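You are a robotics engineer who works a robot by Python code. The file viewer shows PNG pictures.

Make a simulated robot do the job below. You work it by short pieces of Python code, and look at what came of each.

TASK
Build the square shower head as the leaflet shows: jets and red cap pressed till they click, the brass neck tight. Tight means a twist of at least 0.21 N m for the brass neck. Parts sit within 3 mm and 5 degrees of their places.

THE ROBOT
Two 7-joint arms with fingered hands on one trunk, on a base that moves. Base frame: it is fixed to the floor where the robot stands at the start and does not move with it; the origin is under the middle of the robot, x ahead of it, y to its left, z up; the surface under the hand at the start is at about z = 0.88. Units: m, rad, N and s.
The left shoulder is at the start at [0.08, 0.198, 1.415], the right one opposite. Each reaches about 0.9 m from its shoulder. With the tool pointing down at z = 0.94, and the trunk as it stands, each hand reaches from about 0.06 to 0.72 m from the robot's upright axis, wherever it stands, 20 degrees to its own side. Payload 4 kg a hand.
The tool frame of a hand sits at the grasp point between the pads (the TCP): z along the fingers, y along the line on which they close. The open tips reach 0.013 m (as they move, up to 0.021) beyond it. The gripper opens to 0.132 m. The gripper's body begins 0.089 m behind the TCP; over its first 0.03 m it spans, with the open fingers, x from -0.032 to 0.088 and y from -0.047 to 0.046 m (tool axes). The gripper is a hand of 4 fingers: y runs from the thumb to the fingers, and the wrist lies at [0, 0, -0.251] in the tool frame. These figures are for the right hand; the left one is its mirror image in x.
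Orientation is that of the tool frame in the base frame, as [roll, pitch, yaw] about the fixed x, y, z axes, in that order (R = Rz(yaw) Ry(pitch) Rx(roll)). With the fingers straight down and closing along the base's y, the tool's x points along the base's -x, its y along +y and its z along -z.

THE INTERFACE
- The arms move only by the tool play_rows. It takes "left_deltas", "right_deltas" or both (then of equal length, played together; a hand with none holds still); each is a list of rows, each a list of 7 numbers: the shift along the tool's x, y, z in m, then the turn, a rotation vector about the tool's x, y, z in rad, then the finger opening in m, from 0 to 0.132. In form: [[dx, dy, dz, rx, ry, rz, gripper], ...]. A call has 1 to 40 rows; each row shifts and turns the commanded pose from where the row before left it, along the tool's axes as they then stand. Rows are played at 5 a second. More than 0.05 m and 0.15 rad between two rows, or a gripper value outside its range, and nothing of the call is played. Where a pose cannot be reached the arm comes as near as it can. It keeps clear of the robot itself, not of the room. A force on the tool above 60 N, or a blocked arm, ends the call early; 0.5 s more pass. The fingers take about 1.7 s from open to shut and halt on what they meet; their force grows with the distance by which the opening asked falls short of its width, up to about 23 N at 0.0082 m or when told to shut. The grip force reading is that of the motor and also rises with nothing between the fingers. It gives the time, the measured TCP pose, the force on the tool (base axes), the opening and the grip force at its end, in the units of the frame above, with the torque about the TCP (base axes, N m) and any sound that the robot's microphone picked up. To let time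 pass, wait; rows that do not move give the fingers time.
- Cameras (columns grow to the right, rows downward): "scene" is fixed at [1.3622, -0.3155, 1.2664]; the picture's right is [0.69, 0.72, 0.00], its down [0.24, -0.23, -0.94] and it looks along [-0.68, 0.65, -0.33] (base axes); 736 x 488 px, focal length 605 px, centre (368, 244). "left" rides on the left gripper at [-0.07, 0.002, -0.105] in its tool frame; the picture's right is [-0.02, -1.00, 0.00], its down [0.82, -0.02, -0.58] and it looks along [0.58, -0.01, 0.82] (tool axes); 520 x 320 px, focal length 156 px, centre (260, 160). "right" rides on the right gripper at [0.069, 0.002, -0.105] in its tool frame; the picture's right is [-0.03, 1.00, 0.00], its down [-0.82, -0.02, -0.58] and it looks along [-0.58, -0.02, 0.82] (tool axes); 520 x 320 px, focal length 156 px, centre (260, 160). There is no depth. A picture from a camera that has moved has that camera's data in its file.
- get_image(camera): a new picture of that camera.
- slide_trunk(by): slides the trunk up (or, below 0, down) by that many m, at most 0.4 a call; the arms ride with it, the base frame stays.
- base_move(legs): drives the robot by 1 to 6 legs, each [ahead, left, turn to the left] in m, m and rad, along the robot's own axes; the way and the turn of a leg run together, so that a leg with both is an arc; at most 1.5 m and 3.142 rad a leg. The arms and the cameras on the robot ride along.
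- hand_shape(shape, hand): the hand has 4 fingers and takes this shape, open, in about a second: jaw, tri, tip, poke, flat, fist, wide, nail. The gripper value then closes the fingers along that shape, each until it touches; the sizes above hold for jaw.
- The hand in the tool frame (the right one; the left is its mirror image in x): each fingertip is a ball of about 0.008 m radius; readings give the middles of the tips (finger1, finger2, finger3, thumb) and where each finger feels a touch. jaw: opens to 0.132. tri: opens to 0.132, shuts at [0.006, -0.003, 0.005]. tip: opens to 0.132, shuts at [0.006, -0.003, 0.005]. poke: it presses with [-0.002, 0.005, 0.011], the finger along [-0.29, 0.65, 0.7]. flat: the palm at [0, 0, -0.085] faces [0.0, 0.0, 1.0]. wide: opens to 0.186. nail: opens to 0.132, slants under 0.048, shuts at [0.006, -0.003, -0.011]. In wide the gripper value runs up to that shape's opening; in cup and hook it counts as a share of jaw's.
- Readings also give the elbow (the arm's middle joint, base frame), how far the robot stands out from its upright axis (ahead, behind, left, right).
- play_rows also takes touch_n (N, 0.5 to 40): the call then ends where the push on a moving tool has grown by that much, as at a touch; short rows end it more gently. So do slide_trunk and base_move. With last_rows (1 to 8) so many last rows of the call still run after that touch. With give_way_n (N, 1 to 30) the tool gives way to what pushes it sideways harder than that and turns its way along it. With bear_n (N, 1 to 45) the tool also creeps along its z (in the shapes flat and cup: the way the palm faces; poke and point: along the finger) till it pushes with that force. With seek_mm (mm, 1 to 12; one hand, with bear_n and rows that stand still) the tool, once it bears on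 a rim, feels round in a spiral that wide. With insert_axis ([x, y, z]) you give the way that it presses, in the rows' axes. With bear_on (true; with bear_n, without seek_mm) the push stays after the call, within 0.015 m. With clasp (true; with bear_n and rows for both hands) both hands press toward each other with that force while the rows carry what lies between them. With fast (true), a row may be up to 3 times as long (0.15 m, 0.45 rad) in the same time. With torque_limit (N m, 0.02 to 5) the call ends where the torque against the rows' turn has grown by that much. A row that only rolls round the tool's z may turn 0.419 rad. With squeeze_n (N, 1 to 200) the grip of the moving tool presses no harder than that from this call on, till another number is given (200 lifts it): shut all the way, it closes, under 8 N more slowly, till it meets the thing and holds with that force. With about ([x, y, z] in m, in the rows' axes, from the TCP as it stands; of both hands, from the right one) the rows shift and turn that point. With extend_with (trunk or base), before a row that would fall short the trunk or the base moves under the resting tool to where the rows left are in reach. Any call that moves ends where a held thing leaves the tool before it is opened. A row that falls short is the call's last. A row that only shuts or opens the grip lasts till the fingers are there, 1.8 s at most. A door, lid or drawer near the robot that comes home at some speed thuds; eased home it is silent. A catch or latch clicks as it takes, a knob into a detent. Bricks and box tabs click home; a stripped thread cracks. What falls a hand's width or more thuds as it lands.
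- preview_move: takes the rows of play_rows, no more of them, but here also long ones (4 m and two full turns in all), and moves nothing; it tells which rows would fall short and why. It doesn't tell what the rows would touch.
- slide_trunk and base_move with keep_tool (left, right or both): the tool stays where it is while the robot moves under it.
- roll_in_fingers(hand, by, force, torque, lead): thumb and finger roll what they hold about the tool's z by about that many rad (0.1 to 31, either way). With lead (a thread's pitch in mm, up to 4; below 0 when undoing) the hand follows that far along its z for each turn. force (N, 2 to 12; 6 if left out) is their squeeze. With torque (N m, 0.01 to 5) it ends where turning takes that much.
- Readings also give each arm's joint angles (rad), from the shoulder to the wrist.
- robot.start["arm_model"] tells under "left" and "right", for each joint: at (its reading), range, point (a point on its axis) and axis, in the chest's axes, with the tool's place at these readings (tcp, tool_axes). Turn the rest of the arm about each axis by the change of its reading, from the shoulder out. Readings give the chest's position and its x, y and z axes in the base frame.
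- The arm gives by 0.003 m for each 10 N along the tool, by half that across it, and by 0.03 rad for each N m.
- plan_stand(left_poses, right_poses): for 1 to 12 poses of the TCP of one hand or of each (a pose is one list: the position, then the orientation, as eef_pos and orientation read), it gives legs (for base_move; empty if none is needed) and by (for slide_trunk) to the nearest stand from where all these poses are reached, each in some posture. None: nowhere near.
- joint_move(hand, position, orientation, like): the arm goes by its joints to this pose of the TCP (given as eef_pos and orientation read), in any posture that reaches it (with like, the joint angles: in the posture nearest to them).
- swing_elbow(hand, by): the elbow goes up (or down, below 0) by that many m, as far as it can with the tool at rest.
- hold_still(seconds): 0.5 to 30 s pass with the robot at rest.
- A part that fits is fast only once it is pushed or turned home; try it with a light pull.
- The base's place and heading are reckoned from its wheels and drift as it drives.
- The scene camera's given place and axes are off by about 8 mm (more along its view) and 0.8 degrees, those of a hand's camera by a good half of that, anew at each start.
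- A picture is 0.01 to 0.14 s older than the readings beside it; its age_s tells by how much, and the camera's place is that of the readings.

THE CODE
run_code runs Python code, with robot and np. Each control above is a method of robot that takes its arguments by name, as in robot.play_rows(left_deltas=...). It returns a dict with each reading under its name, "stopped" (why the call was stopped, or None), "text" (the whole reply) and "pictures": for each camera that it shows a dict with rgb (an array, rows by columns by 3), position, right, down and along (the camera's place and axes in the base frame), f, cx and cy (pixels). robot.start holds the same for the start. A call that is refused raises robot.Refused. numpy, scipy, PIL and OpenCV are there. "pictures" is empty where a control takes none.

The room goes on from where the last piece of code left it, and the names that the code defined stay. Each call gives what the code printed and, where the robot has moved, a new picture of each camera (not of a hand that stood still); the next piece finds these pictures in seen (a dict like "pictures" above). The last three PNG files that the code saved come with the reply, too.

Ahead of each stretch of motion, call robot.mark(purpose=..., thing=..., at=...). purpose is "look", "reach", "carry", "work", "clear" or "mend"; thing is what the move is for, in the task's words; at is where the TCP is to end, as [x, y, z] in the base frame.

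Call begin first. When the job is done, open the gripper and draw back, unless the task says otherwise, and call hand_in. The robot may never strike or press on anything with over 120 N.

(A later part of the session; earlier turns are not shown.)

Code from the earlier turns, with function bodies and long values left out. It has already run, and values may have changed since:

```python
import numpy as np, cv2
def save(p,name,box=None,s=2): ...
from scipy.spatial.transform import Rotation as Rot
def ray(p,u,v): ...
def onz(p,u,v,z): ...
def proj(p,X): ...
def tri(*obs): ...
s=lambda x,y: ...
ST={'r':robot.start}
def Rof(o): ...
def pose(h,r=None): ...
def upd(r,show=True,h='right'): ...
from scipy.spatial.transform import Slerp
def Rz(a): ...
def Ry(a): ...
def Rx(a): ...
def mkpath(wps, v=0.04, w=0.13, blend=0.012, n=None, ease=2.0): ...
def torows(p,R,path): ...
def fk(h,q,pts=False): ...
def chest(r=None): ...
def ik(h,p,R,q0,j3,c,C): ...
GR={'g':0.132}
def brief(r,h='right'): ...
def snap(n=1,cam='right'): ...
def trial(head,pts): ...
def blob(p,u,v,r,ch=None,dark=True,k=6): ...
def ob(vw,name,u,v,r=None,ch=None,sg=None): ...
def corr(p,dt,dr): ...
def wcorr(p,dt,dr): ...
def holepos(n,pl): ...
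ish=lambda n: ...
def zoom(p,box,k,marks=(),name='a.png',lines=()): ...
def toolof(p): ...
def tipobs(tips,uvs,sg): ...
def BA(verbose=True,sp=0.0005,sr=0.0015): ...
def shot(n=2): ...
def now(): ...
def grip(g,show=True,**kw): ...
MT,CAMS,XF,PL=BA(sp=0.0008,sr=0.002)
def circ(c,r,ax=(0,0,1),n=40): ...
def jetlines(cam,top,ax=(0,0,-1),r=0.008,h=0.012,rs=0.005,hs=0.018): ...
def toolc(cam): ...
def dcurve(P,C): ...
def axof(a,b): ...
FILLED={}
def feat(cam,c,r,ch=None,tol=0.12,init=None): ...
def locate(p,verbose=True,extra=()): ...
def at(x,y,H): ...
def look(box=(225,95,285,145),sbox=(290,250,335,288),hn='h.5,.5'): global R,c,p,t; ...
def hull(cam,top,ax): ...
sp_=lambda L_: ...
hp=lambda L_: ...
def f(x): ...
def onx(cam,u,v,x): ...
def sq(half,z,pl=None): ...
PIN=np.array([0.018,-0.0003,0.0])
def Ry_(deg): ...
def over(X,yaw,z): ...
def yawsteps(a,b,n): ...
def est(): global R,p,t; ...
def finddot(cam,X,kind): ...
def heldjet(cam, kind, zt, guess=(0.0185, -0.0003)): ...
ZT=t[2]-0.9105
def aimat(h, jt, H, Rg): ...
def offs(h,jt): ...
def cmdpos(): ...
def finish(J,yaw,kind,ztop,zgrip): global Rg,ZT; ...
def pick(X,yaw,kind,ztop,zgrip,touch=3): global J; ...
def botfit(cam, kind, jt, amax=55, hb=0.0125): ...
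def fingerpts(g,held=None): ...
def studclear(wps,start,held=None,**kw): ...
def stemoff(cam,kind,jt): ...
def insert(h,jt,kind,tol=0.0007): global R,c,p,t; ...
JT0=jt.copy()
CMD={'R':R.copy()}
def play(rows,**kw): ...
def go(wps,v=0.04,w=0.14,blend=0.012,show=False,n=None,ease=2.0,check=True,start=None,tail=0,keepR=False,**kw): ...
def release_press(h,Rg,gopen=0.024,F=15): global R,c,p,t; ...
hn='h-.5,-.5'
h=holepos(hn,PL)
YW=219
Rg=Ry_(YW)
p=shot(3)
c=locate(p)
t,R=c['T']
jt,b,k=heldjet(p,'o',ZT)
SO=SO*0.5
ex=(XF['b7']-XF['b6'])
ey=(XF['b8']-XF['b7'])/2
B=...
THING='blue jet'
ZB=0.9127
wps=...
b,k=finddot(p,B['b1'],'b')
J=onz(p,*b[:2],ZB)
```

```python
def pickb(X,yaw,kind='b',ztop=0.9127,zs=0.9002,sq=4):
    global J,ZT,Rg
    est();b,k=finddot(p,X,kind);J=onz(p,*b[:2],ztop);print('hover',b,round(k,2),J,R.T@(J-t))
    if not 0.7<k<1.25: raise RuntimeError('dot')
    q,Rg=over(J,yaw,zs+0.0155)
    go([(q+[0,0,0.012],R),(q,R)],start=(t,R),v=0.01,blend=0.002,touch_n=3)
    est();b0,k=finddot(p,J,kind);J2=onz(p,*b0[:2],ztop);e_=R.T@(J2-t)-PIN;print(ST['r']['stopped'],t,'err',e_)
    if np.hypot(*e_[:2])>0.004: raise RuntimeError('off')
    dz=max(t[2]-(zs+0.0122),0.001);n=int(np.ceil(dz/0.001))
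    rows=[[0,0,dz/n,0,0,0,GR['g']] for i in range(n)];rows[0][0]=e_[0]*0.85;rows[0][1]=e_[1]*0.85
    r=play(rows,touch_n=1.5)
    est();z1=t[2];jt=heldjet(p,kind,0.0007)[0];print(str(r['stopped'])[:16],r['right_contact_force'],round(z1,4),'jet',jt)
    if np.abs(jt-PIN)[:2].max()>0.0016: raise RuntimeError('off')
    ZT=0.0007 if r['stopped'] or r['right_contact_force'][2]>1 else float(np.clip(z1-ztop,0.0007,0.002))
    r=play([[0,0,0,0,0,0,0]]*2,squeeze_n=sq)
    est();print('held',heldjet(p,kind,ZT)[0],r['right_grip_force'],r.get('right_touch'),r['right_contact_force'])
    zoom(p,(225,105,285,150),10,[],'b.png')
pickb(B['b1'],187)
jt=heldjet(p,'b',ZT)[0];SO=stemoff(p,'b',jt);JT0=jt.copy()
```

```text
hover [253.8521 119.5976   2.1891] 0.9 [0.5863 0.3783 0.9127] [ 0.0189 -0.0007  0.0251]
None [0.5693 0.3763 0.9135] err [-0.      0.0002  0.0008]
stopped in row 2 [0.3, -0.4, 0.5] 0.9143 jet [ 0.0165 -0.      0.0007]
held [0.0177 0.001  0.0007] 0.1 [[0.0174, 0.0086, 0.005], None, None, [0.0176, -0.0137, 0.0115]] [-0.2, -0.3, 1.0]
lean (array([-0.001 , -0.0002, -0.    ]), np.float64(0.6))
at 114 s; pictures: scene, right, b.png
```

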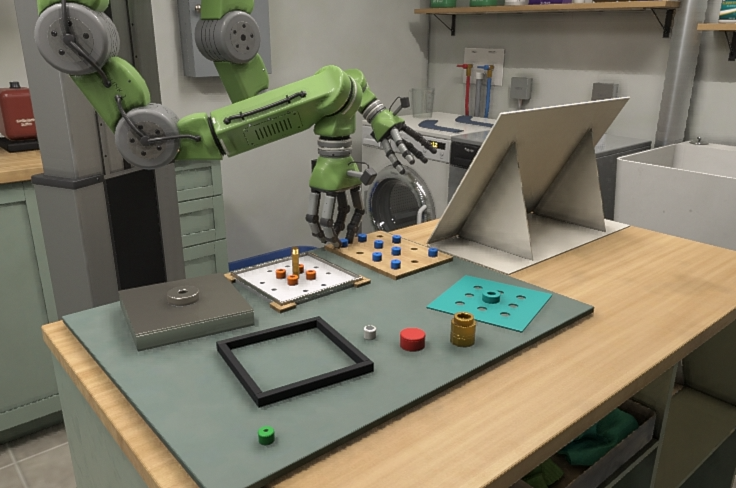

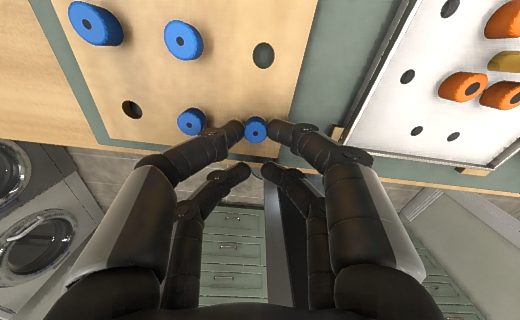

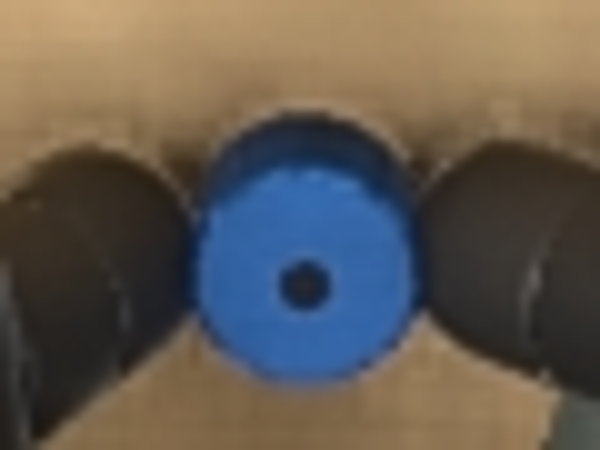

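```python
r=play([[0,0,0,0,0,0,0]]*3);brief(r)
est();jt=heldjet(p,'b',ZT)[0];SO=stemoff(p,'b',jt);print(jt,t)
```

```text
t 114.3 stopped: None
right_eef_pos: [0.569, 0.3755, 0.914]
right_orientation: [3.14, -0.003, 0.122]
right_contact_force: [0.1, -0.5, -0.5]
right_mean force: [-0.24, -0.06, 0.59]
right_moment: [-0.04, 0.02, 0.01]
right_finger_gap: 0.0096
right_grip_force: 3.8
right_fingertips: [[0.0183, 0.0161, 0.0049], [-0.018, 0.0059, 0.004], [-0.0176, -0.007, 0.0043], [0.0182, -0.0125, 0.0045]]
right_touch: [[0.0183, 0.0091, 0.0052], -, -, [0.018, -0.0069, 0.0051]]
right_joint angles: [-0.597, -0.058, 0.379, 1.566, 2.22, 2.412, -1.604]
right joints allow a turn about the tool's z of: [4.538, -1.396]
chest position: [0.2145, 0.2026, 1.4209]
lean (array([-0.0008, -0.0001, -0.    ]), np.float64(1.1))
[0.017  0.0012 0.0007] [0.5686 0.376  0.9137]
at 114 s; pictures: scene
```

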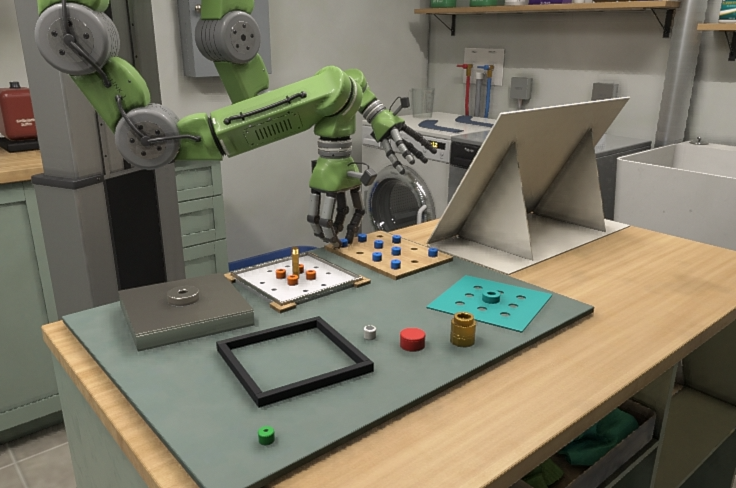

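```python
BIAS={'o':np.array([-0.0003,-0.0001]),'b':np.array([-0.0008,-0.0001])}
def stemoff(cam,kind,jt):
    bf=botfit(cam,kind,jt);print('lean',bf)
    return np.zeros(3) if bf is None else np.r_[np.clip(1.4*(bf[0][:2]-BIAS[kind]),-0.0025,0.0025),0]
def carryb(hn_,YW,via=()):
    global h,hn,Rg,p,c,t,R,jt,SO
    hn=hn_;h=holepos(hn,PL);Rg=Ry_(YW);j0=heldjet(p,'b',ZT)[0]
    ov=lambda z:np.r_[(h-Rg@j0)[:2],z]
    wps=[(t+[0,0,0.016],R),(t+[0,0,0.03],R),*via,(ov(0.943),Rg),(ov(0.9235),Rg)]
    sc=studclear(wps,(t,R),0.0085,v=0.03,blend=0.005);print('stud',sc)
    if sc<0.006: raise RuntimeError('stud')
    robot.mark(purpose='carry',thing=THING,at=list(ov(0.913)))
    r=go(wps,start=(t,R),v=0.03,blend=0.005);print(r['stopped'],r['right_joint angles'],r['right_grip_force'])
    p=shot(3);c=locate(p);t,R=c['T'];jt,b,k=heldjet(p,'b',ZT);SO=stemoff(p,'b',jt);print(jt,j0,round(k,2),'stem - hole',offs(h,jt+SO))
    zoom(c,(215,85,295,155),10,[b],'a.png',[proj(c,circ(h,.0044))])
    return np.linalg.norm(jt-j0)<0.0015 and not r['stopped']
ZT=0.001
carryb('h-1,-.5',180)
```

```text
stud 0.0357
None [-0.23, -0.483, 0.536, 1.885, 2.15, 2.515, -1.92] 3.8
locate [ 0.001   0.      0.0006  0.0001 -0.0005  0.0042] [('h-.5,.5', np.float64(0.96), 0.08), ('h-.5,-.5', np.float64(0.96), 0.02), ('h-1,.5', np.float64(0.95), 0.07), ('h-.5,1', np.float64(0.95), 0.01), ('h-.5,-1', np.float64(0.95), 0.07)]
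lean (array([-0.0006,  0.    , -0.0001]), np.float64(1.1))
[0.017  0.0011 0.001 ] [0.0168 0.0012 0.001 ] 0.88 stem - hole [ 0.0016  0.0007 -0.0069]
at 117 s; pictures: scene, right, a.png
```

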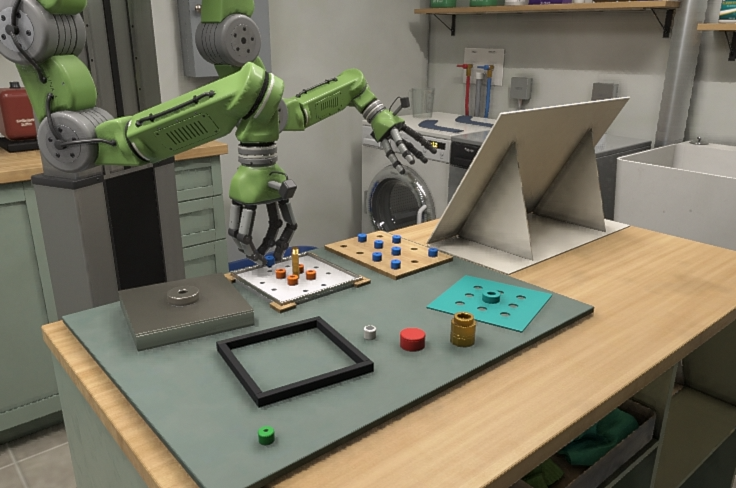

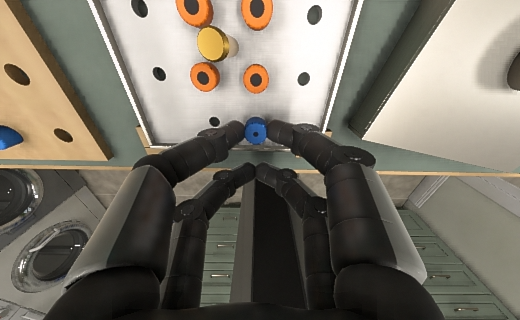

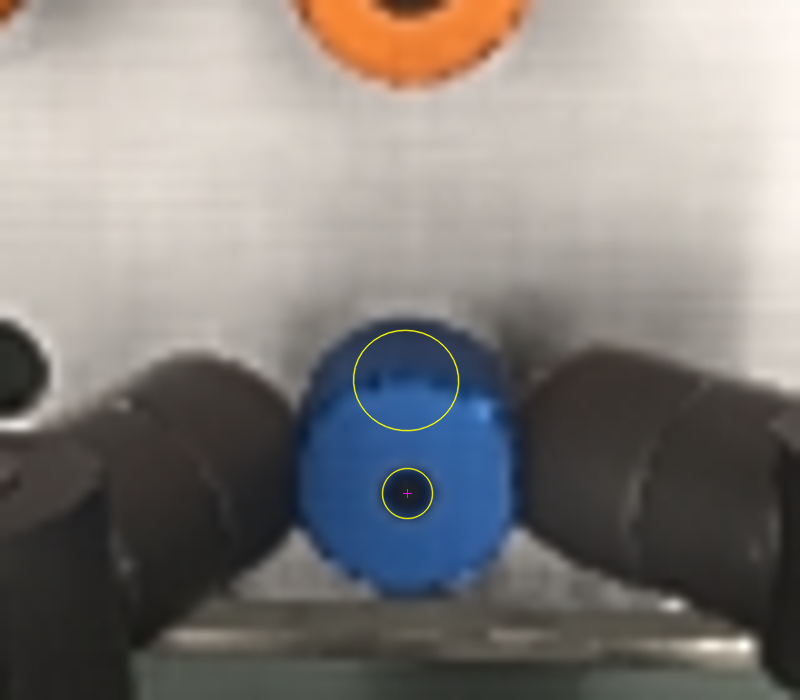

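```python
def heard(r): return [l for l in r['text'].split('\n') if l.startswith('heard')]
ok=insert(h,jt+SO*0.5,'b');print(ok,heard(ST['r']))
if ok:
    robot.mark(purpose='work',thing=THING,at=list(t))
    r=play([[0,0,0,0,0,0,0]]+[[0,0,0.0015,0,0,0,0]]*6,squeeze_n=10,touch_n=14);brief(r)
    p=shot(2);c=locate(p,False);t,R=c['T'];print(offs(h,jt),heldjet(p,'b',ZT));zoom(c,(215,85,295,155),10,[],'a.png')
```

```text
stem - hole [ 0.0004  0.     -0.0018]
in [-0.0003  0.0004  0.0043] [0.2, 0.2, 0.9] [0.017  0.0011 0.001 ]
True []
t 120.9 stopped: stopped in row 7 (right hand): the force on the tool changed by as much as was asked; the commanded pose now lies on the row's line, as far along as the tool got
right_eef_pos: [0.5778, 0.214, 0.9114]
right_orientation: [-3.136, -0.005, -0.005]
right_contact_force: [-0.5, 0.3, 3.5]
right_moment: [0.07, -0.07, -0.01]
right_finger_gap: 0.0094
right_grip_force: 9.5
right_fingertips: [[0.0181, 0.0154, 0.0037], [-0.0185, 0.0048, 0.0037], [-0.0174, -0.0072, 0.004], [0.0178, -0.0123, 0.0054]]
right_touch: [[0.0181, 0.0104, 0.0041], -, -, [0.0187, -0.0098, 0.0082]]
right_joint angles: [-0.239, -0.466, 0.478, 1.892, 2.21, 2.433, -1.848]
right joints allow a turn about the tool's z of: [4.887, -1.222]
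chest position: [0.2149, 0.2039, 1.4159]
heard: snap
stopped in row 7 (right hand): the force on the tool changed by as much as was asked; the commanded pose now lies on the row's line, as far along as the tool got
[ 0.     -0.0004  0.006 ] (array([0.0166, 0.0013, 0.001 ]), array([256.0819, 134.8291,   2.5003]), np.float64(0.8739751912015997))
at 121 s; pictures: scene, right, b.png, a.png
```

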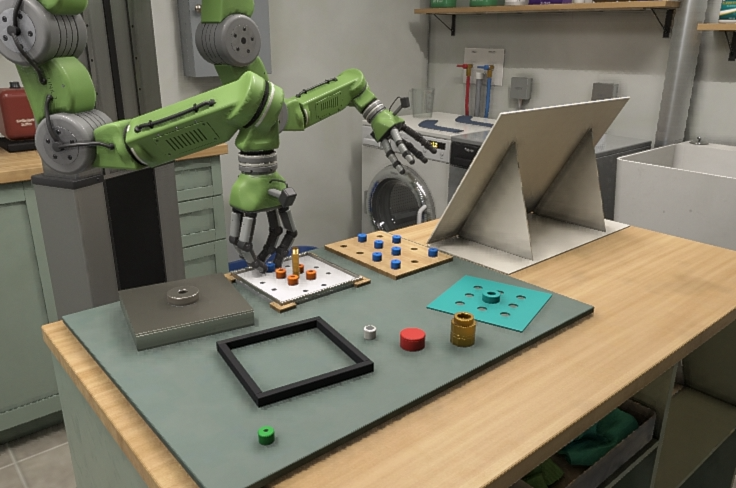

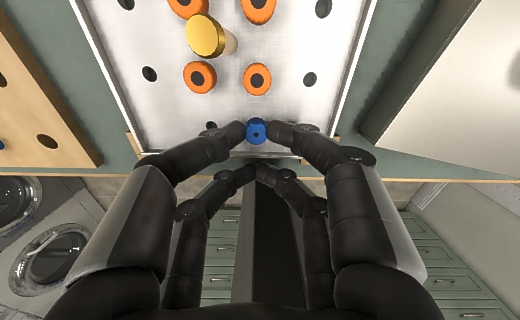

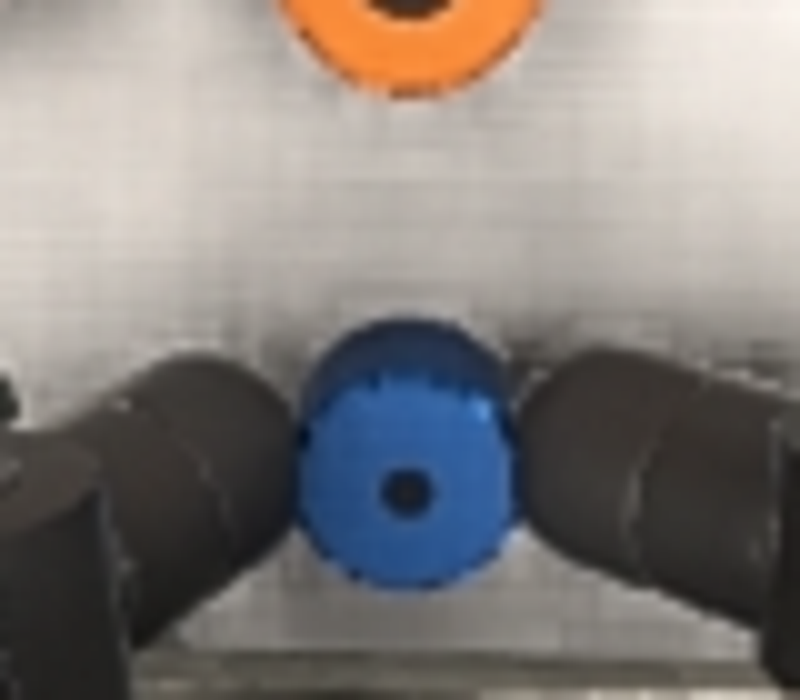

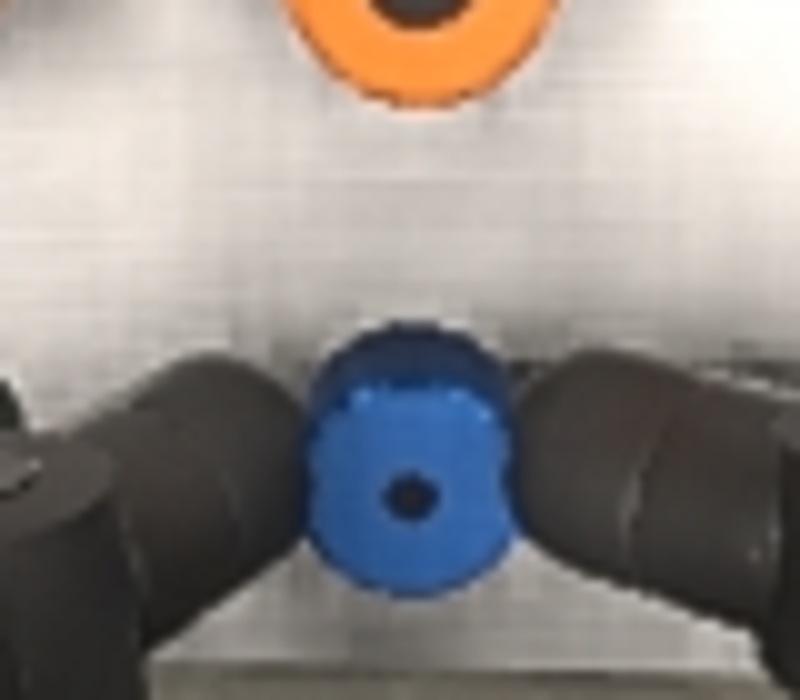

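```python
FILLED[hn]=0.0125
def pickb(X,yaw,kind='b',ztop=0.9127,zs=0.9002,sq=4):
    global J,ZT,Rg
    est();b,k=finddot(p,X,kind);J=onz(p,*b[:2],ztop);print('hover',round(k,2),J,R.T@(J-t))
    if not 0.7<k<1.25: raise RuntimeError('dot')
    q,Rg=over(J,yaw,zs+0.016)
    go([(q+[0,0,0.012],R),(q,R)],start=(t,R),v=0.01,blend=0.002,touch_n=3)
    est();b0,k=finddot(p,J,kind);J2=onz(p,*b0[:2],ztop);e_=R.T@(J2-t)-PIN;print(ST['r']['stopped'],t,'err',e_)
    if np.hypot(*e_[:2])>0.004: raise RuntimeError('off')
    dz=max(t[2]-(zs+0.0118),0.001);n=int(np.ceil(dz/0.001))
    rows=[[0,0,dz/n,0,0,0,GR['g']] for i in range(n)];rows[0][0]=e_[0]*0.7;rows[0][1]=e_[1]*0.7
    r=play(rows,touch_n=1.5)
    est();z1=t[2];jt=heldjet(p,kind,0.001)[0];print(str(r['stopped'])[:16],r['right_contact_force'],round(z1,4),'jet',jt)
    if np.abs(jt-PIN)[:2].max()>0.002 or z1>zs+0.0152: raise RuntimeError('off')
    ZT=0.001
    r=play([[0,0,0,0,0,0,0]]*5,squeeze_n=sq)
    est();print('held',heldjet(p,kind,ZT)[0],r['right_grip_force'],r.get('right_touch'),r['right_contact_force'])
    zoom(p,(225,105,285,150),10,[],'b.png')
    if r['right_grip_force']<2.5: raise RuntimeError('weak')
def tob(name,yaw,via=(),gopen=0.021):
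    Q=CMD['R']
    robot.mark(purpose='clear',thing=THING,at=list(t+[0,0,0.025]))
    play([[0,0,-0.0005,0,0,0,gopen],[0,0,-0.001,0,0,0,gopen]])
    t1=t+[0,0,0.0015]
    wps=[(t1+[0,0,0.02],R,gopen),(t1+[0,0,0.032],R,gopen),*via,(*over(B[name],yaw,0.948),0.026),(*over(B[name],yaw,0.937),0.026)]
    sc=studclear(wps,(t1,R),None,v=0.035,blend=0.005);print('stud',sc)
    if sc<0.006: raise RuntimeError('stud')
    robot.mark(purpose='reach',thing=THING,at=list(over(B[name],yaw,0.9135)[0]))
    r=go(wps,start=(t1,R),v=0.035,blend=0.005);print(r['stopped'],r['right_joint angles'])
def seat():
    global p,c,t,R
    if not insert(h,jt+SO*0.5,'b'): raise RuntimeError('not in')
    robot.mark(purpose='work',thing=THING,at=list(t-[0,0,0.002]))
    r=play([[0,0,0,0,0,0,0]]+[[0,0,0.0015,0,0,0,0]]*7,squeeze_n=10,touch_n=14)
    p=shot(2);c=locate(p,False);t,R=c['T'];print(heard(r),str(r['stopped'])[:20],offs(h,jt),heldjet(p,'b',ZT)[0]);zoom(c,(195,65,315,175),7,[],'a.png')
    if 'snap' in r['text']: FILLED[hn]=0.0125
    else: raise RuntimeError('no snap')
tob('b2',170);pickb(B['b2'],170)
if carryb('h-1,.5',158): seat()
```

```text
stud 0.0362
None [-0.653, 0.101, 0.375, 1.454, 2.152, 2.51, -1.325]
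hover 0.9 [0.5888 0.422  0.9127] [0.0171 0.     0.0234]
None [0.5703 0.4234 0.9155] err [ 0.0001 -0.0011  0.0028]
stopped in row 4 [-0.3, -0.7, 0.8] 0.9147 jet [0.0168 0.001  0.001 ]
held [0.0165 0.0009 0.001 ] 4.2 [[0.0171, 0.0081, 0.0058], None, None, [0.0177, -0.0067, 0.0048]] [0.4, -0.5, 0.1]
stud 0.0374
None [-0.342, -0.361, 0.471, 1.836, 2.131, 2.531, -1.445] 4.4
locate [ 0.0004 -0.0005  0.0007 -0.0012  0.0002  0.0044] [('h.5,.5', np.float64(0.97), 0.07), ('h-.5,.5', np.float64(0.96), 0.1), ('h-.5,-.5', np.float64(0.97), 0.04), ('h-1,-.5', np.float64(0.92), 0.11), ('h.5,1', np.float64(0.96), 0.08), ('h-.5,1', np.float64(0.96), 0.03), ('h-.5,-1', np.float64(0.96), 0.03)]
lean (array([-0.0004,  0.0005, -0.0002]), np.float64(6.4))
[0.0167 0.0008 0.001 ] [0.0165 0.0009 0.001 ] 0.86 stem - hole [ 0.0007  0.0009 -0.0039]
in [ 0.0002 -0.0002  0.0027] [0.0, -0.4, -0.1] [0.0167 0.0008 0.001 ]
['heard: snap'] stopped in row 8 (ri [-0.0002 -0.0005  0.006 ] [0.0165 0.0011 0.001 ]
at 136 s; pictures: scene, right, b.png, a.png
```

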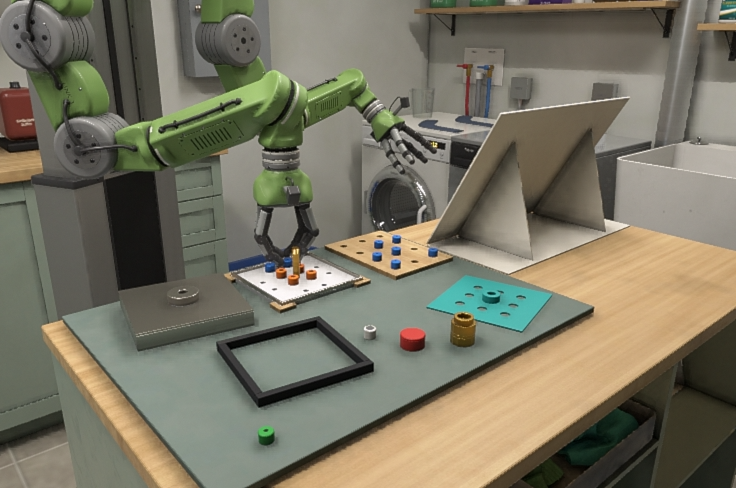

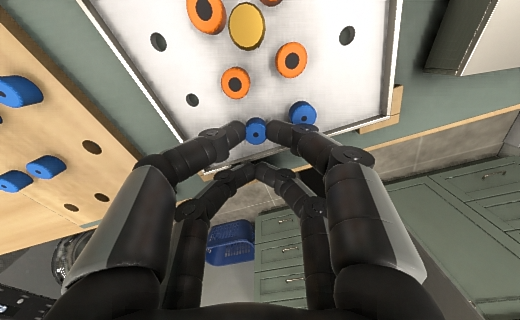

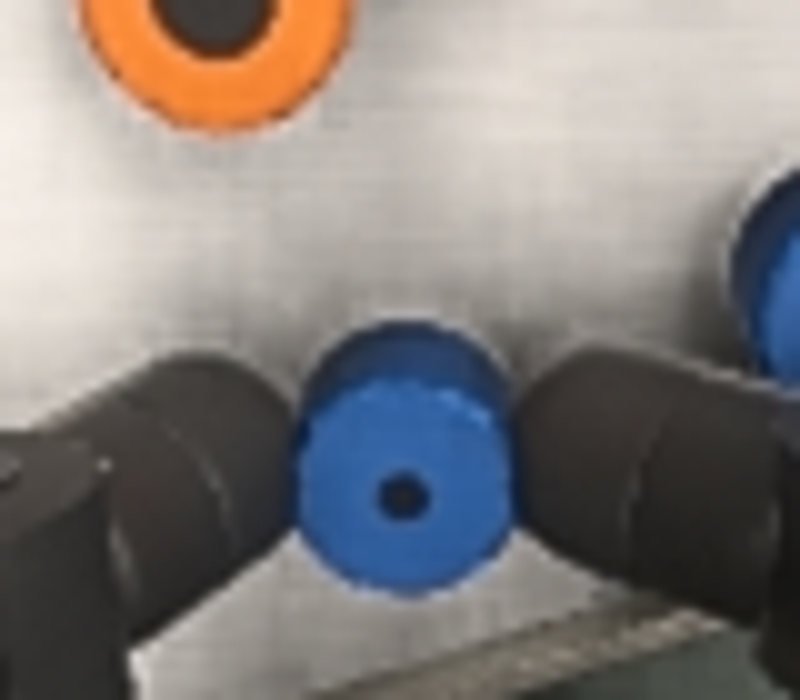

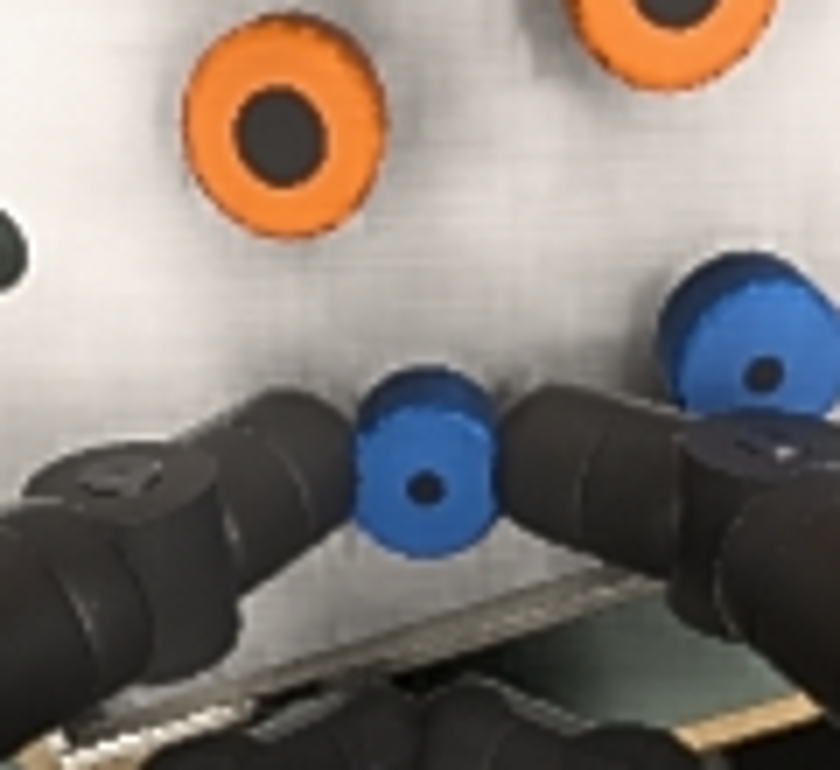

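```python
cs=CAMS['s']
l1,l2,l3=[onz(cs,*uv,0.888) for uv in [(400+110/4,70+693/4),(400+436/4,70+815/4),(400+918/4,70+623/4)]]
e=(l3-l2)/np.linalg.norm(l3-l2);o,d=ray(cs,400+402/4,70+175/4);t1_=o+d*((l2-o)@e)/(d@e);print(l1,l2,t1_)
LF=np.array([l1+(t1_-l1)*a+e*b for a in np.linspace(0,1,60) for b in np.linspace(0,0.1,11)])
from scipy.spatial import cKDTree
LT=cKDTree(LF)
BODY=np.array([[x,y,z] for x in np.linspace(-0.045,0.035,5) for y in np.linspace(-0.05,0.05,5) for z in np.linspace(-0.089,-0.16,4)]+[[x,y,z] for x in (0.06,0.095) for y in (-0.02,0.02) for z in (-0.09,-0.11,-0.135)]+[[0.045*np.cos(a),0.045*np.sin(a),z] for a in np.arange(0,6.2,0.5) for z in (-0.18,-0.21,-0.24)])
def leafclear(q,Q,g=0.026): return round(min(LT.query(q+BODY@Q.T)[0].min(),LT.query(q+fingerpts(g)@Q.T)[0].min()-0.011),4)
for n in ('b3','b8'):
    print(n,{y:min(leafclear(*over(B[n],y,z)) for z in (0.913,0.93,0.95)) for y in (-30,-15,0,15,30,60,90,110,130,150,180,200)})
```

```text
[0.6563 0.5301 0.888 ] [0.8505 0.514  0.888 ] [0.8085 0.5159 1.1464]
b3 {-30: np.float64(0.0263), -15: np.float64(0.0165), 0: np.float64(0.0135), 15: np.float64(0.0136), 30: np.float64(0.0162), 60: np.float64(0.0244), 90: np.float64(0.0171), 110: np.float64(0.0147), 130: np.float64(0.0246), 150: np.float64(0.0268), 180: np.float64(0.0353), 200: np.float64(0.0233)}
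b8 {-30: np.float64(0.011), -15: np.float64(0.0105), 0: np.float64(0.0071), 15: np.float64(0.0016), 30: np.float64(-0.003), 60: np.float64(-0.0004), 90: np.float64(0.0032), 110: np.float64(0.0033), 130: np.float64(-0.0024), 150: np.float64(-0.0048), 180: np.float64(0.0077), 200: np.float64(0.0098)}
at 136 s; pictures: none, as the robot has not moved
```

```python
tob('b3',140,gopen=0.020);pickb(B['b3'],140)
if carryb('h.5,1',92,via=[over([0.645,0.40],125,0.945)]): seat()
```

```text
stud 0.0402
None [-0.606, 0.401, 0.188, 1.253, 2.283, 2.328, -0.716]
hover 0.87 [0.6371 0.464  0.9127] [0.0155 0.0014 0.0223]
None [0.6211 0.4759 0.9164] err [0.0016 0.     0.0037]
stopped in row 5 [-0.8, 0.2, 0.8] 0.9136 jet [ 0.0177 -0.0013  0.001 ]
held [0.0177 0.0011 0.001 ] 3.8 [[0.0175, 0.0101, 0.0051], None, None, [0.0194, -0.0086, 0.0073]] [-0.2, 0.3, 0.0]
stud 0.0342
None [-0.265, 0.017, 0.29, 1.641, 2.124, 2.545, -0.374] 3.9
locate [ 0.0004 -0.0001  0.0001 -0.0001  0.0001  0.0003] [('h.5,.5', np.float64(0.98), 0.11), ('h-.5,.5', np.float64(0.97), 0.04), ('h1,.5', np.float64(0.97), 0.06), ('h-1,.5', np.float64(0.9), 0.06), ('h-1,-.5', np.float64(0.92), 0.04)]
lean (array([ 0.0005,  0.0003, -0.0009]), np.float64(7.8))
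[0.0179 0.0013 0.001 ] [0.0177 0.0011 0.001 ] 0.86 stem - hole [ 0.0011  0.0004 -0.0077]
stem - hole [ 0.0007  0.0012 -0.0027]
stem - hole [-0.0004 -0.0006 -0.0006]
stem - hole [ 0.0007 -0.0003 -0.0007]
in [-0.0003  0.0001  0.0045] [0.0, -0.7, 1.6] [0.0178 0.0013 0.001 ]
['heard: snap'] stopped in row 7 (ri [-0.0004 -0.0004  0.006 ] [0.0179 0.0017 0.001 ]
at 152 s; pictures: scene, right, b.png, a.png
```

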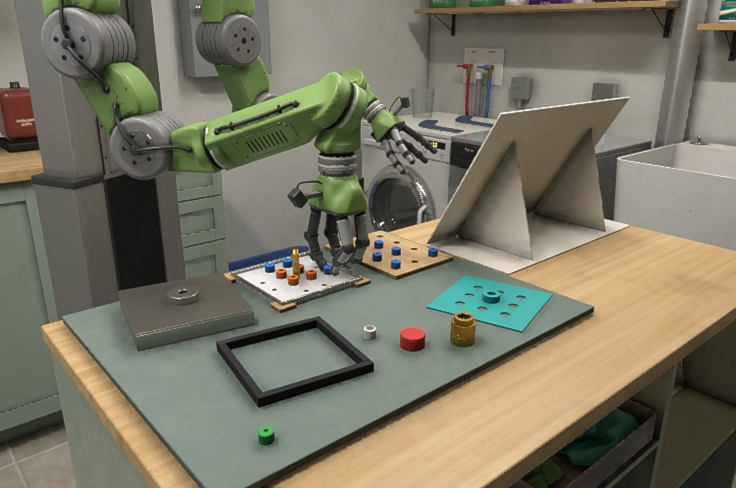

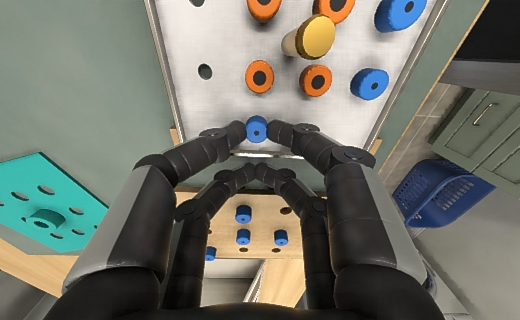

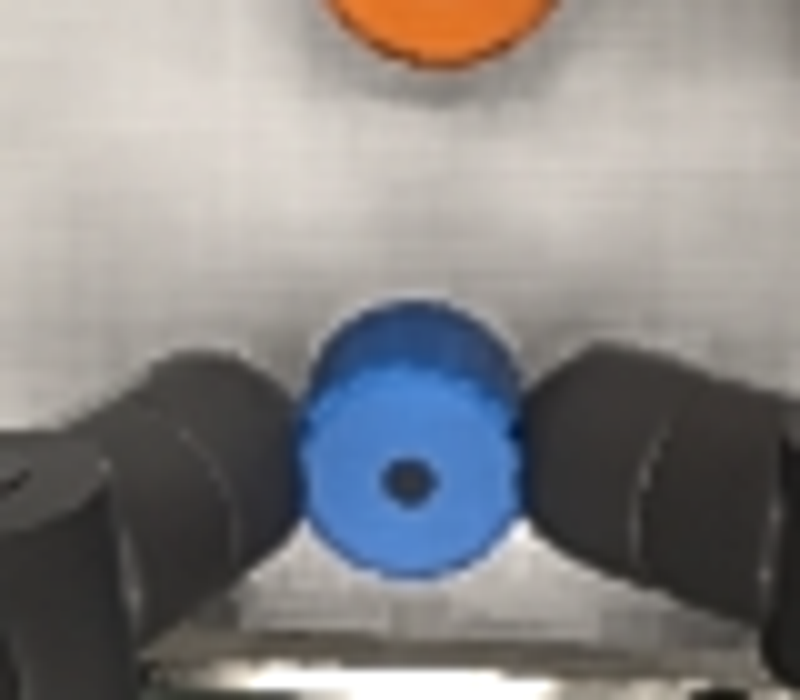

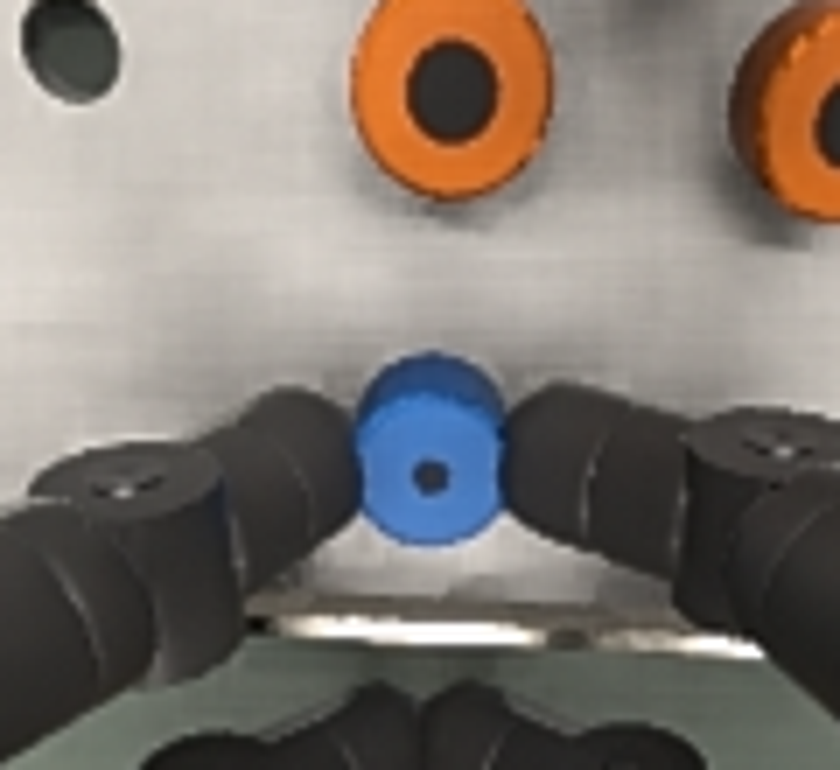

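```python
def stemoff(cam,kind,jt):
    bf=botfit(cam,kind,jt);print('lean',bf)
    if bf is None or bf[1]>4 or abs(bf[0][2])>0.0003: return np.zeros(3)
    return np.r_[np.clip(1.4*(bf[0][:2]-BIAS[kind]),-0.0025,0.0025),0]
def insert(h,jt,kind,tol=0.001):
    global p,c,t,R
    for i in range(3):
        e_=offs(h,jt)
        if np.hypot(*e_[:2])<tol and e_[2]>-0.0045: break
        d=-Rg@np.r_[e_[:2]*0.75,0];d[2]=min(0,0.002+e_[2])
        go([(t+d,R)],start=(t,R),n=3 if d[2]<-0.003 else 1,ease=1,check=False)
        p=shot(2);c=locate(p,False);t,R=c['T'];print('stem - hole',offs(h,jt))
    e_=offs(h,jt)
    if np.hypot(*e_[:2])>tol*1.2: raise RuntimeError('not centred')
    d=-Rg@np.r_[e_[:2]*0.5,0];dz=e_[2]-0.0045
    go([(t+d+[0,0,-0.001],R),(t+d+[0,0,dz],R)],start=(t,R),v=0.002,ease=0.5,blend=0,check=False,touch_n=3)
    p=shot(2);c=locate(p,False);t,R=c['T'];e_=offs(h,jt);print('in',e_,ST['r']['right_contact_force'],heldjet(p,kind,ZT)[0])
    zoom(c,(215,85,295,155),10,[],'b.png')
    return e_[2]>0.002
tob('b4',87);pickb(B['b4'],87)
if carryb('h-.5,1',68): seat()
```

```text
stud 0.0349
None [-0.543, 0.339, 0.157, 1.401, 2.213, 2.431, 0.075]
hover 0.89 [0.6337 0.4202 0.9127] [0.0178 0.0007 0.0246]
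None [0.6343 0.4389 0.9154] err [ 0.0007 -0.0009  0.0027]
stopped in row 3 [0.9, 0.0, 1.1] 0.9148 jet [ 0.0178 -0.0003  0.001 ]
held [ 0.0172 -0.0007  0.001 ] 2.8 [[0.018, 0.0084, 0.0052], None, None, [0.0171, -0.0096, 0.0051]] [0.9, -0.9, -0.5]
stud 0.027
None [-0.318, -0.028, 0.255, 1.737, 2.103, 2.567, 0.077] 2.4
locate [ 0.0001 -0.0003  0.0007  0.0002  0.0008 -0.0005] [('h.5,.5', np.float64(0.97), 0.16), ('h.5,-.5', np.float64(0.97), 0.07), ('h-.5,.5', np.float64(0.97), 0.06), ('h1,.5', np.float64(0.94), 0.04), ('h1,-.5', np.float64(0.96), 0.1), ('h-1,.5', np.float64(0.93), 0.02)]
lean (array([ 0.0003, -0.0001, -0.0007]), np.float64(9.7))
[ 0.0172 -0.0008  0.001 ] [ 0.0172 -0.0007  0.001 ] 0.86 stem - hole [-0.0011 -0.0007 -0.0052]
stem - hole [ 0.0002  0.0001 -0.0023]
in [ 0.001  -0.      0.0044] [0.2, 0.4, 0.5] [ 0.0168 -0.0008  0.001 ]
['heard: snap'] stopped in row 7 (ri [ 0.0003 -0.0001  0.0057] [ 0.0167 -0.0008  0.001 ]
at 166 s; pictures: scene, right, b.png, a.png
```

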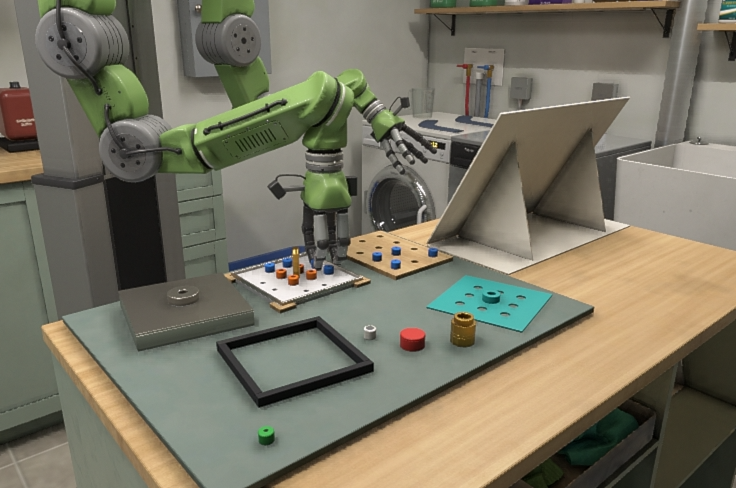

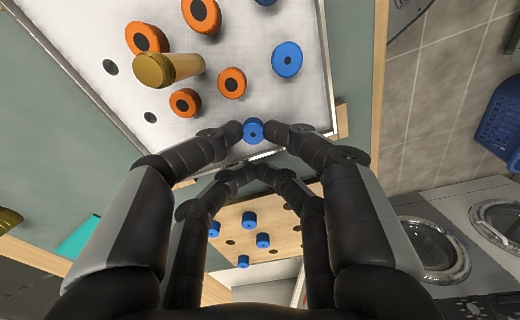

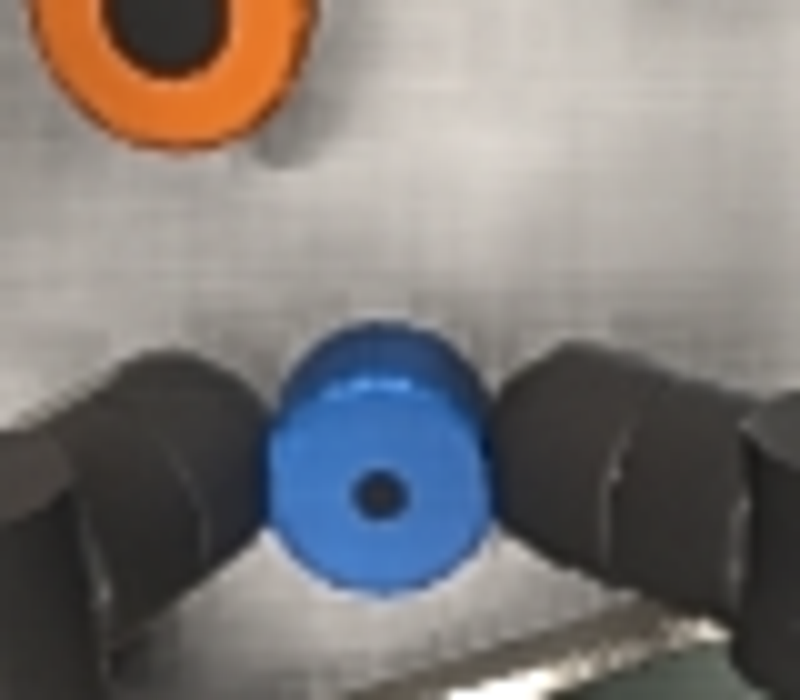

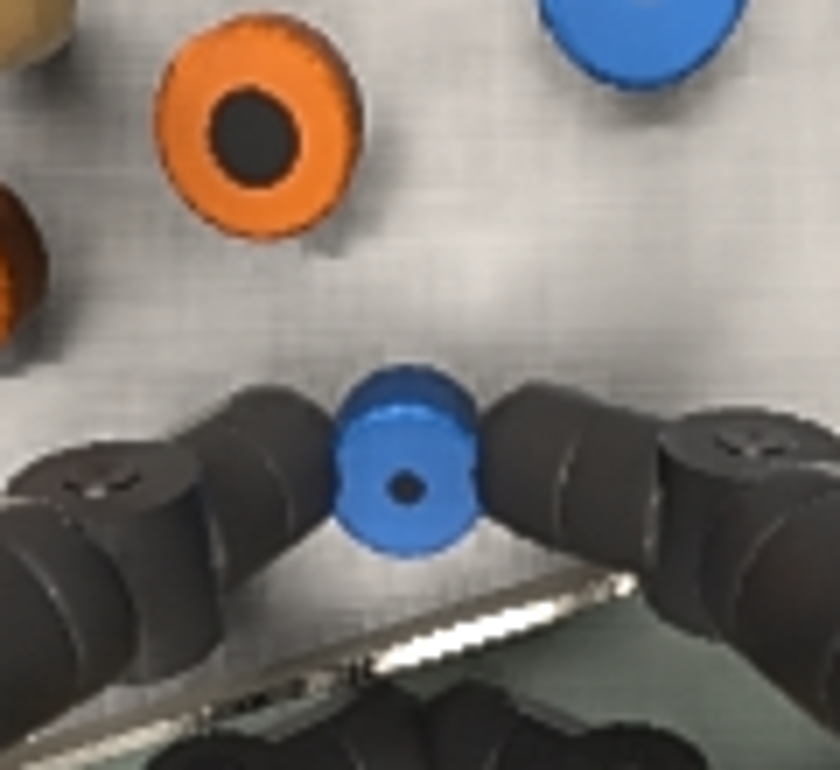

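```python
tob('b5',0,gopen=0.020);pickb(B['b5'],0)
if carryb('h1,.5',0): seat()
```

```text
stud 0.0266
None [-0.419, 0.494, -0.012, 1.381, 2.258, 2.367, 1.517]
hover 0.9 [0.6801 0.4179 0.9127] [ 0.0177 -0.0019  0.022 ]
None [0.7003 0.416  0.9178] err [0.0005 0.0011 0.0051]
stopped in row 6 [0.4, 0.1, -0.6] 0.9149 jet [0.0182 0.0008 0.001 ]
held [ 0.018  -0.0003  0.001 ] 4.3 [[0.0178, 0.0079, 0.0051], None, None, [0.019, -0.009, 0.0046]] [0.2, 0.5, 0.0]
stud 0.0361
None [-0.079, 0.127, 0.129, 1.693, 2.128, 2.543, 1.042] 3.7
locate [-0.0011  0.0005 -0.0006  0.001   0.0002  0.0023] [('h.5,.5', np.float64(0.97), 0.02), ('h.5,-.5', np.float64(0.97), 0.09), ('h1,-.5', np.float64(0.96), 0.03), ('h.5,1', np.float64(0.91), 0.06), ('h.5,-1', np.float64(0.96), 0.1)]
lean (array([-0.0005, -0.0001, -0.0001]), np.float64(1.7))
[0.0178 0.     0.001 ] [ 0.018  -0.0003  0.001 ] 0.89 stem - hole [ 0.      0.0004 -0.0056]
stem - hole [ 0.0006  0.0007 -0.0019]
in [ 0.0003 -0.0001  0.0029] [0.1, 0.3, -0.1] [0.0178 0.0001 0.001 ]
['heard: snap'] stopped in row 8 (ri [-0.0002  0.0005  0.0055] [ 0.0177 -0.0004  0.001 ]
at 183 s; pictures: scene, right, b.png, a.png
```

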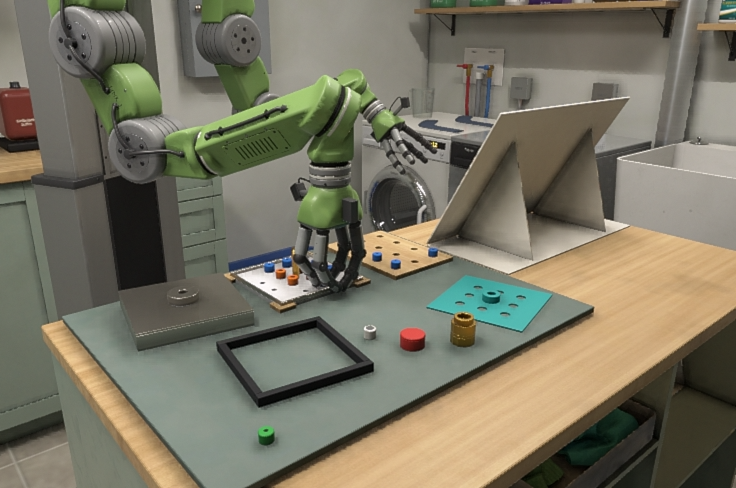

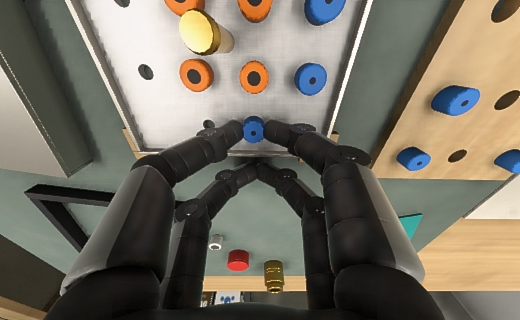

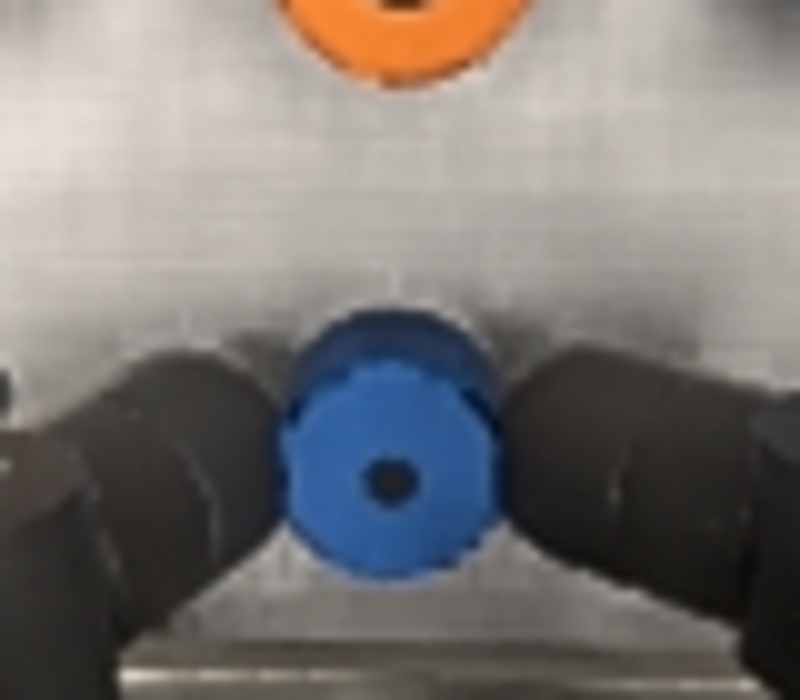

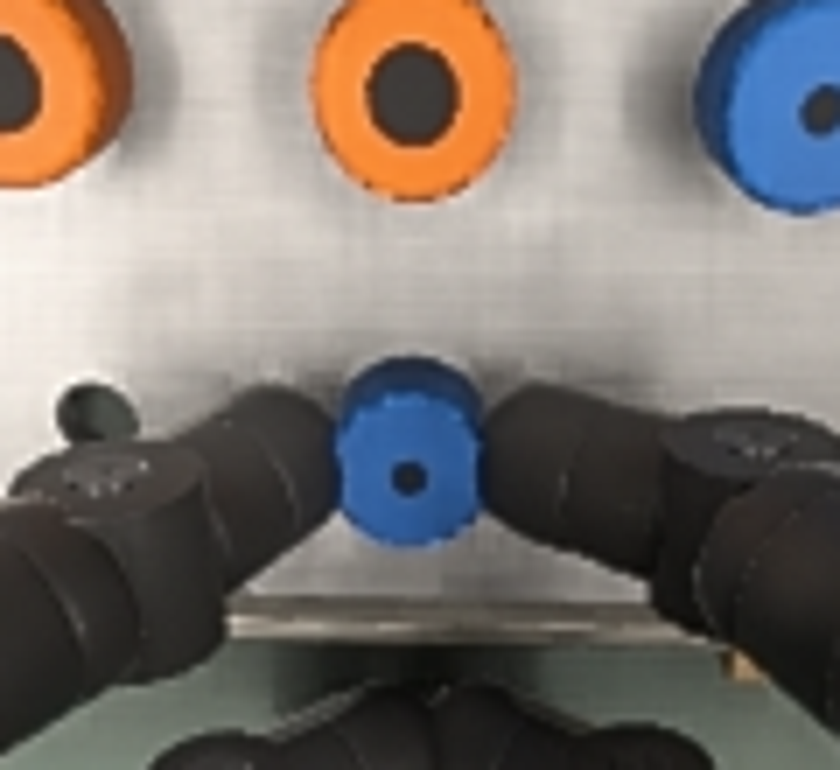

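```python
B['b8s']=B['b8']+[0,-0.03,0]
Q=CMD['R'];robot.mark(purpose='clear',thing=THING,at=list(t+[0,0,0.025]))
play([[0,0,-0.0005,0,0,0,.021],[0,0,-0.001,0,0,0,.021]]);t1=t+[0,0,0.0015]
robot.mark(purpose='reach',thing=THING,at=list(over(B['b8'],-23,0.9135)[0]))
go([(t1+[0,0,0.02],R,.021),(t1+[0,0,0.032],R,.021),(*over(B['b8s'],-23,0.941),0.026)],start=(t1,R),v=0.035,blend=0.005)
est();r=go([(*over(B['b8'],-23,0.937),0.026)],start=(t,R),v=0.01,touch_n=2);print(r['stopped'],r['right_contact_force'])
zoom(snap(4,'scene'),(340,80,540,290),5,[],'c.png')
if not r['stopped']:
    pickb(B['b8'],-23)
    if carryb('h1,-.5',-23,via=[over([0.715,0.38],-23,0.945)]): seat()
```

```text
None [-0.5, -0.1, -0.3]
hover 0.9 [0.7292 0.4594 0.9127] [ 0.0199 -0.0005  0.0251]
None [0.746  0.4539 0.9143] err [ 0.0005 -0.0014  0.0016]
stopped in row 3 [-0.2, 0.4, 0.9] 0.9147 jet [0.0183 0.0008 0.001 ]
held [ 0.0182 -0.0003  0.001 ] 3.7 [[0.0184, 0.0075, 0.0055], None, None, [0.0187, -0.0093, 0.0042]] [0.3, 0.4, 0.0]
stud 0.0308
None [0.007, 0.051, 0.182, 1.737, 2.084, 2.592, 1.318] 4.3
locate [-0.0003  0.0009  0.0008  0.0012 -0.0001  0.0005] [('h.5,.5', np.float64(0.96), 0.03), ('h.5,-.5', np.float64(0.97), 0.07), ('h1,.5', np.float64(0.89), 0.02), ('h.5,1', np.float64(0.92), 0.05), ('h.5,-1', np.float64(0.95), 0.07), ('h-.5,-1', np.float64(0.96), 0.03)]
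lean (array([-0.0004, -0.0001, -0.0002]), np.float64(4.8))
[ 0.018  -0.0002  0.001 ] [ 0.0182 -0.0003  0.001 ] 0.89 stem - hole [-0.0001  0.0024 -0.0078]
stem - hole [ 0.0004  0.0001 -0.0021]
in [-0.0006  0.0005  0.0047] [0.0, 0.0, 2.4] [ 0.0178 -0.0003  0.001 ]
[] stopped in row 7 (ri [-0.0002  0.0003  0.0058] [ 0.0178 -0.0005  0.001 ]
Traceback (most recent call last):
  File "code71", line 11, in <module>
    if carryb('h1,-.5',-23,via=[over([0.715,0.38],-23,0.945)]): seat()
                                                                ~~~~^^
  File "code66", line 38, in seat
    else: raise RuntimeError('no snap')
          ^^^^^^^^^^^^^^^^^^^^^^^^^^^^^
RuntimeError: no snap
at 200 s; pictures: scene, right, c.png, b.png, a.png
```

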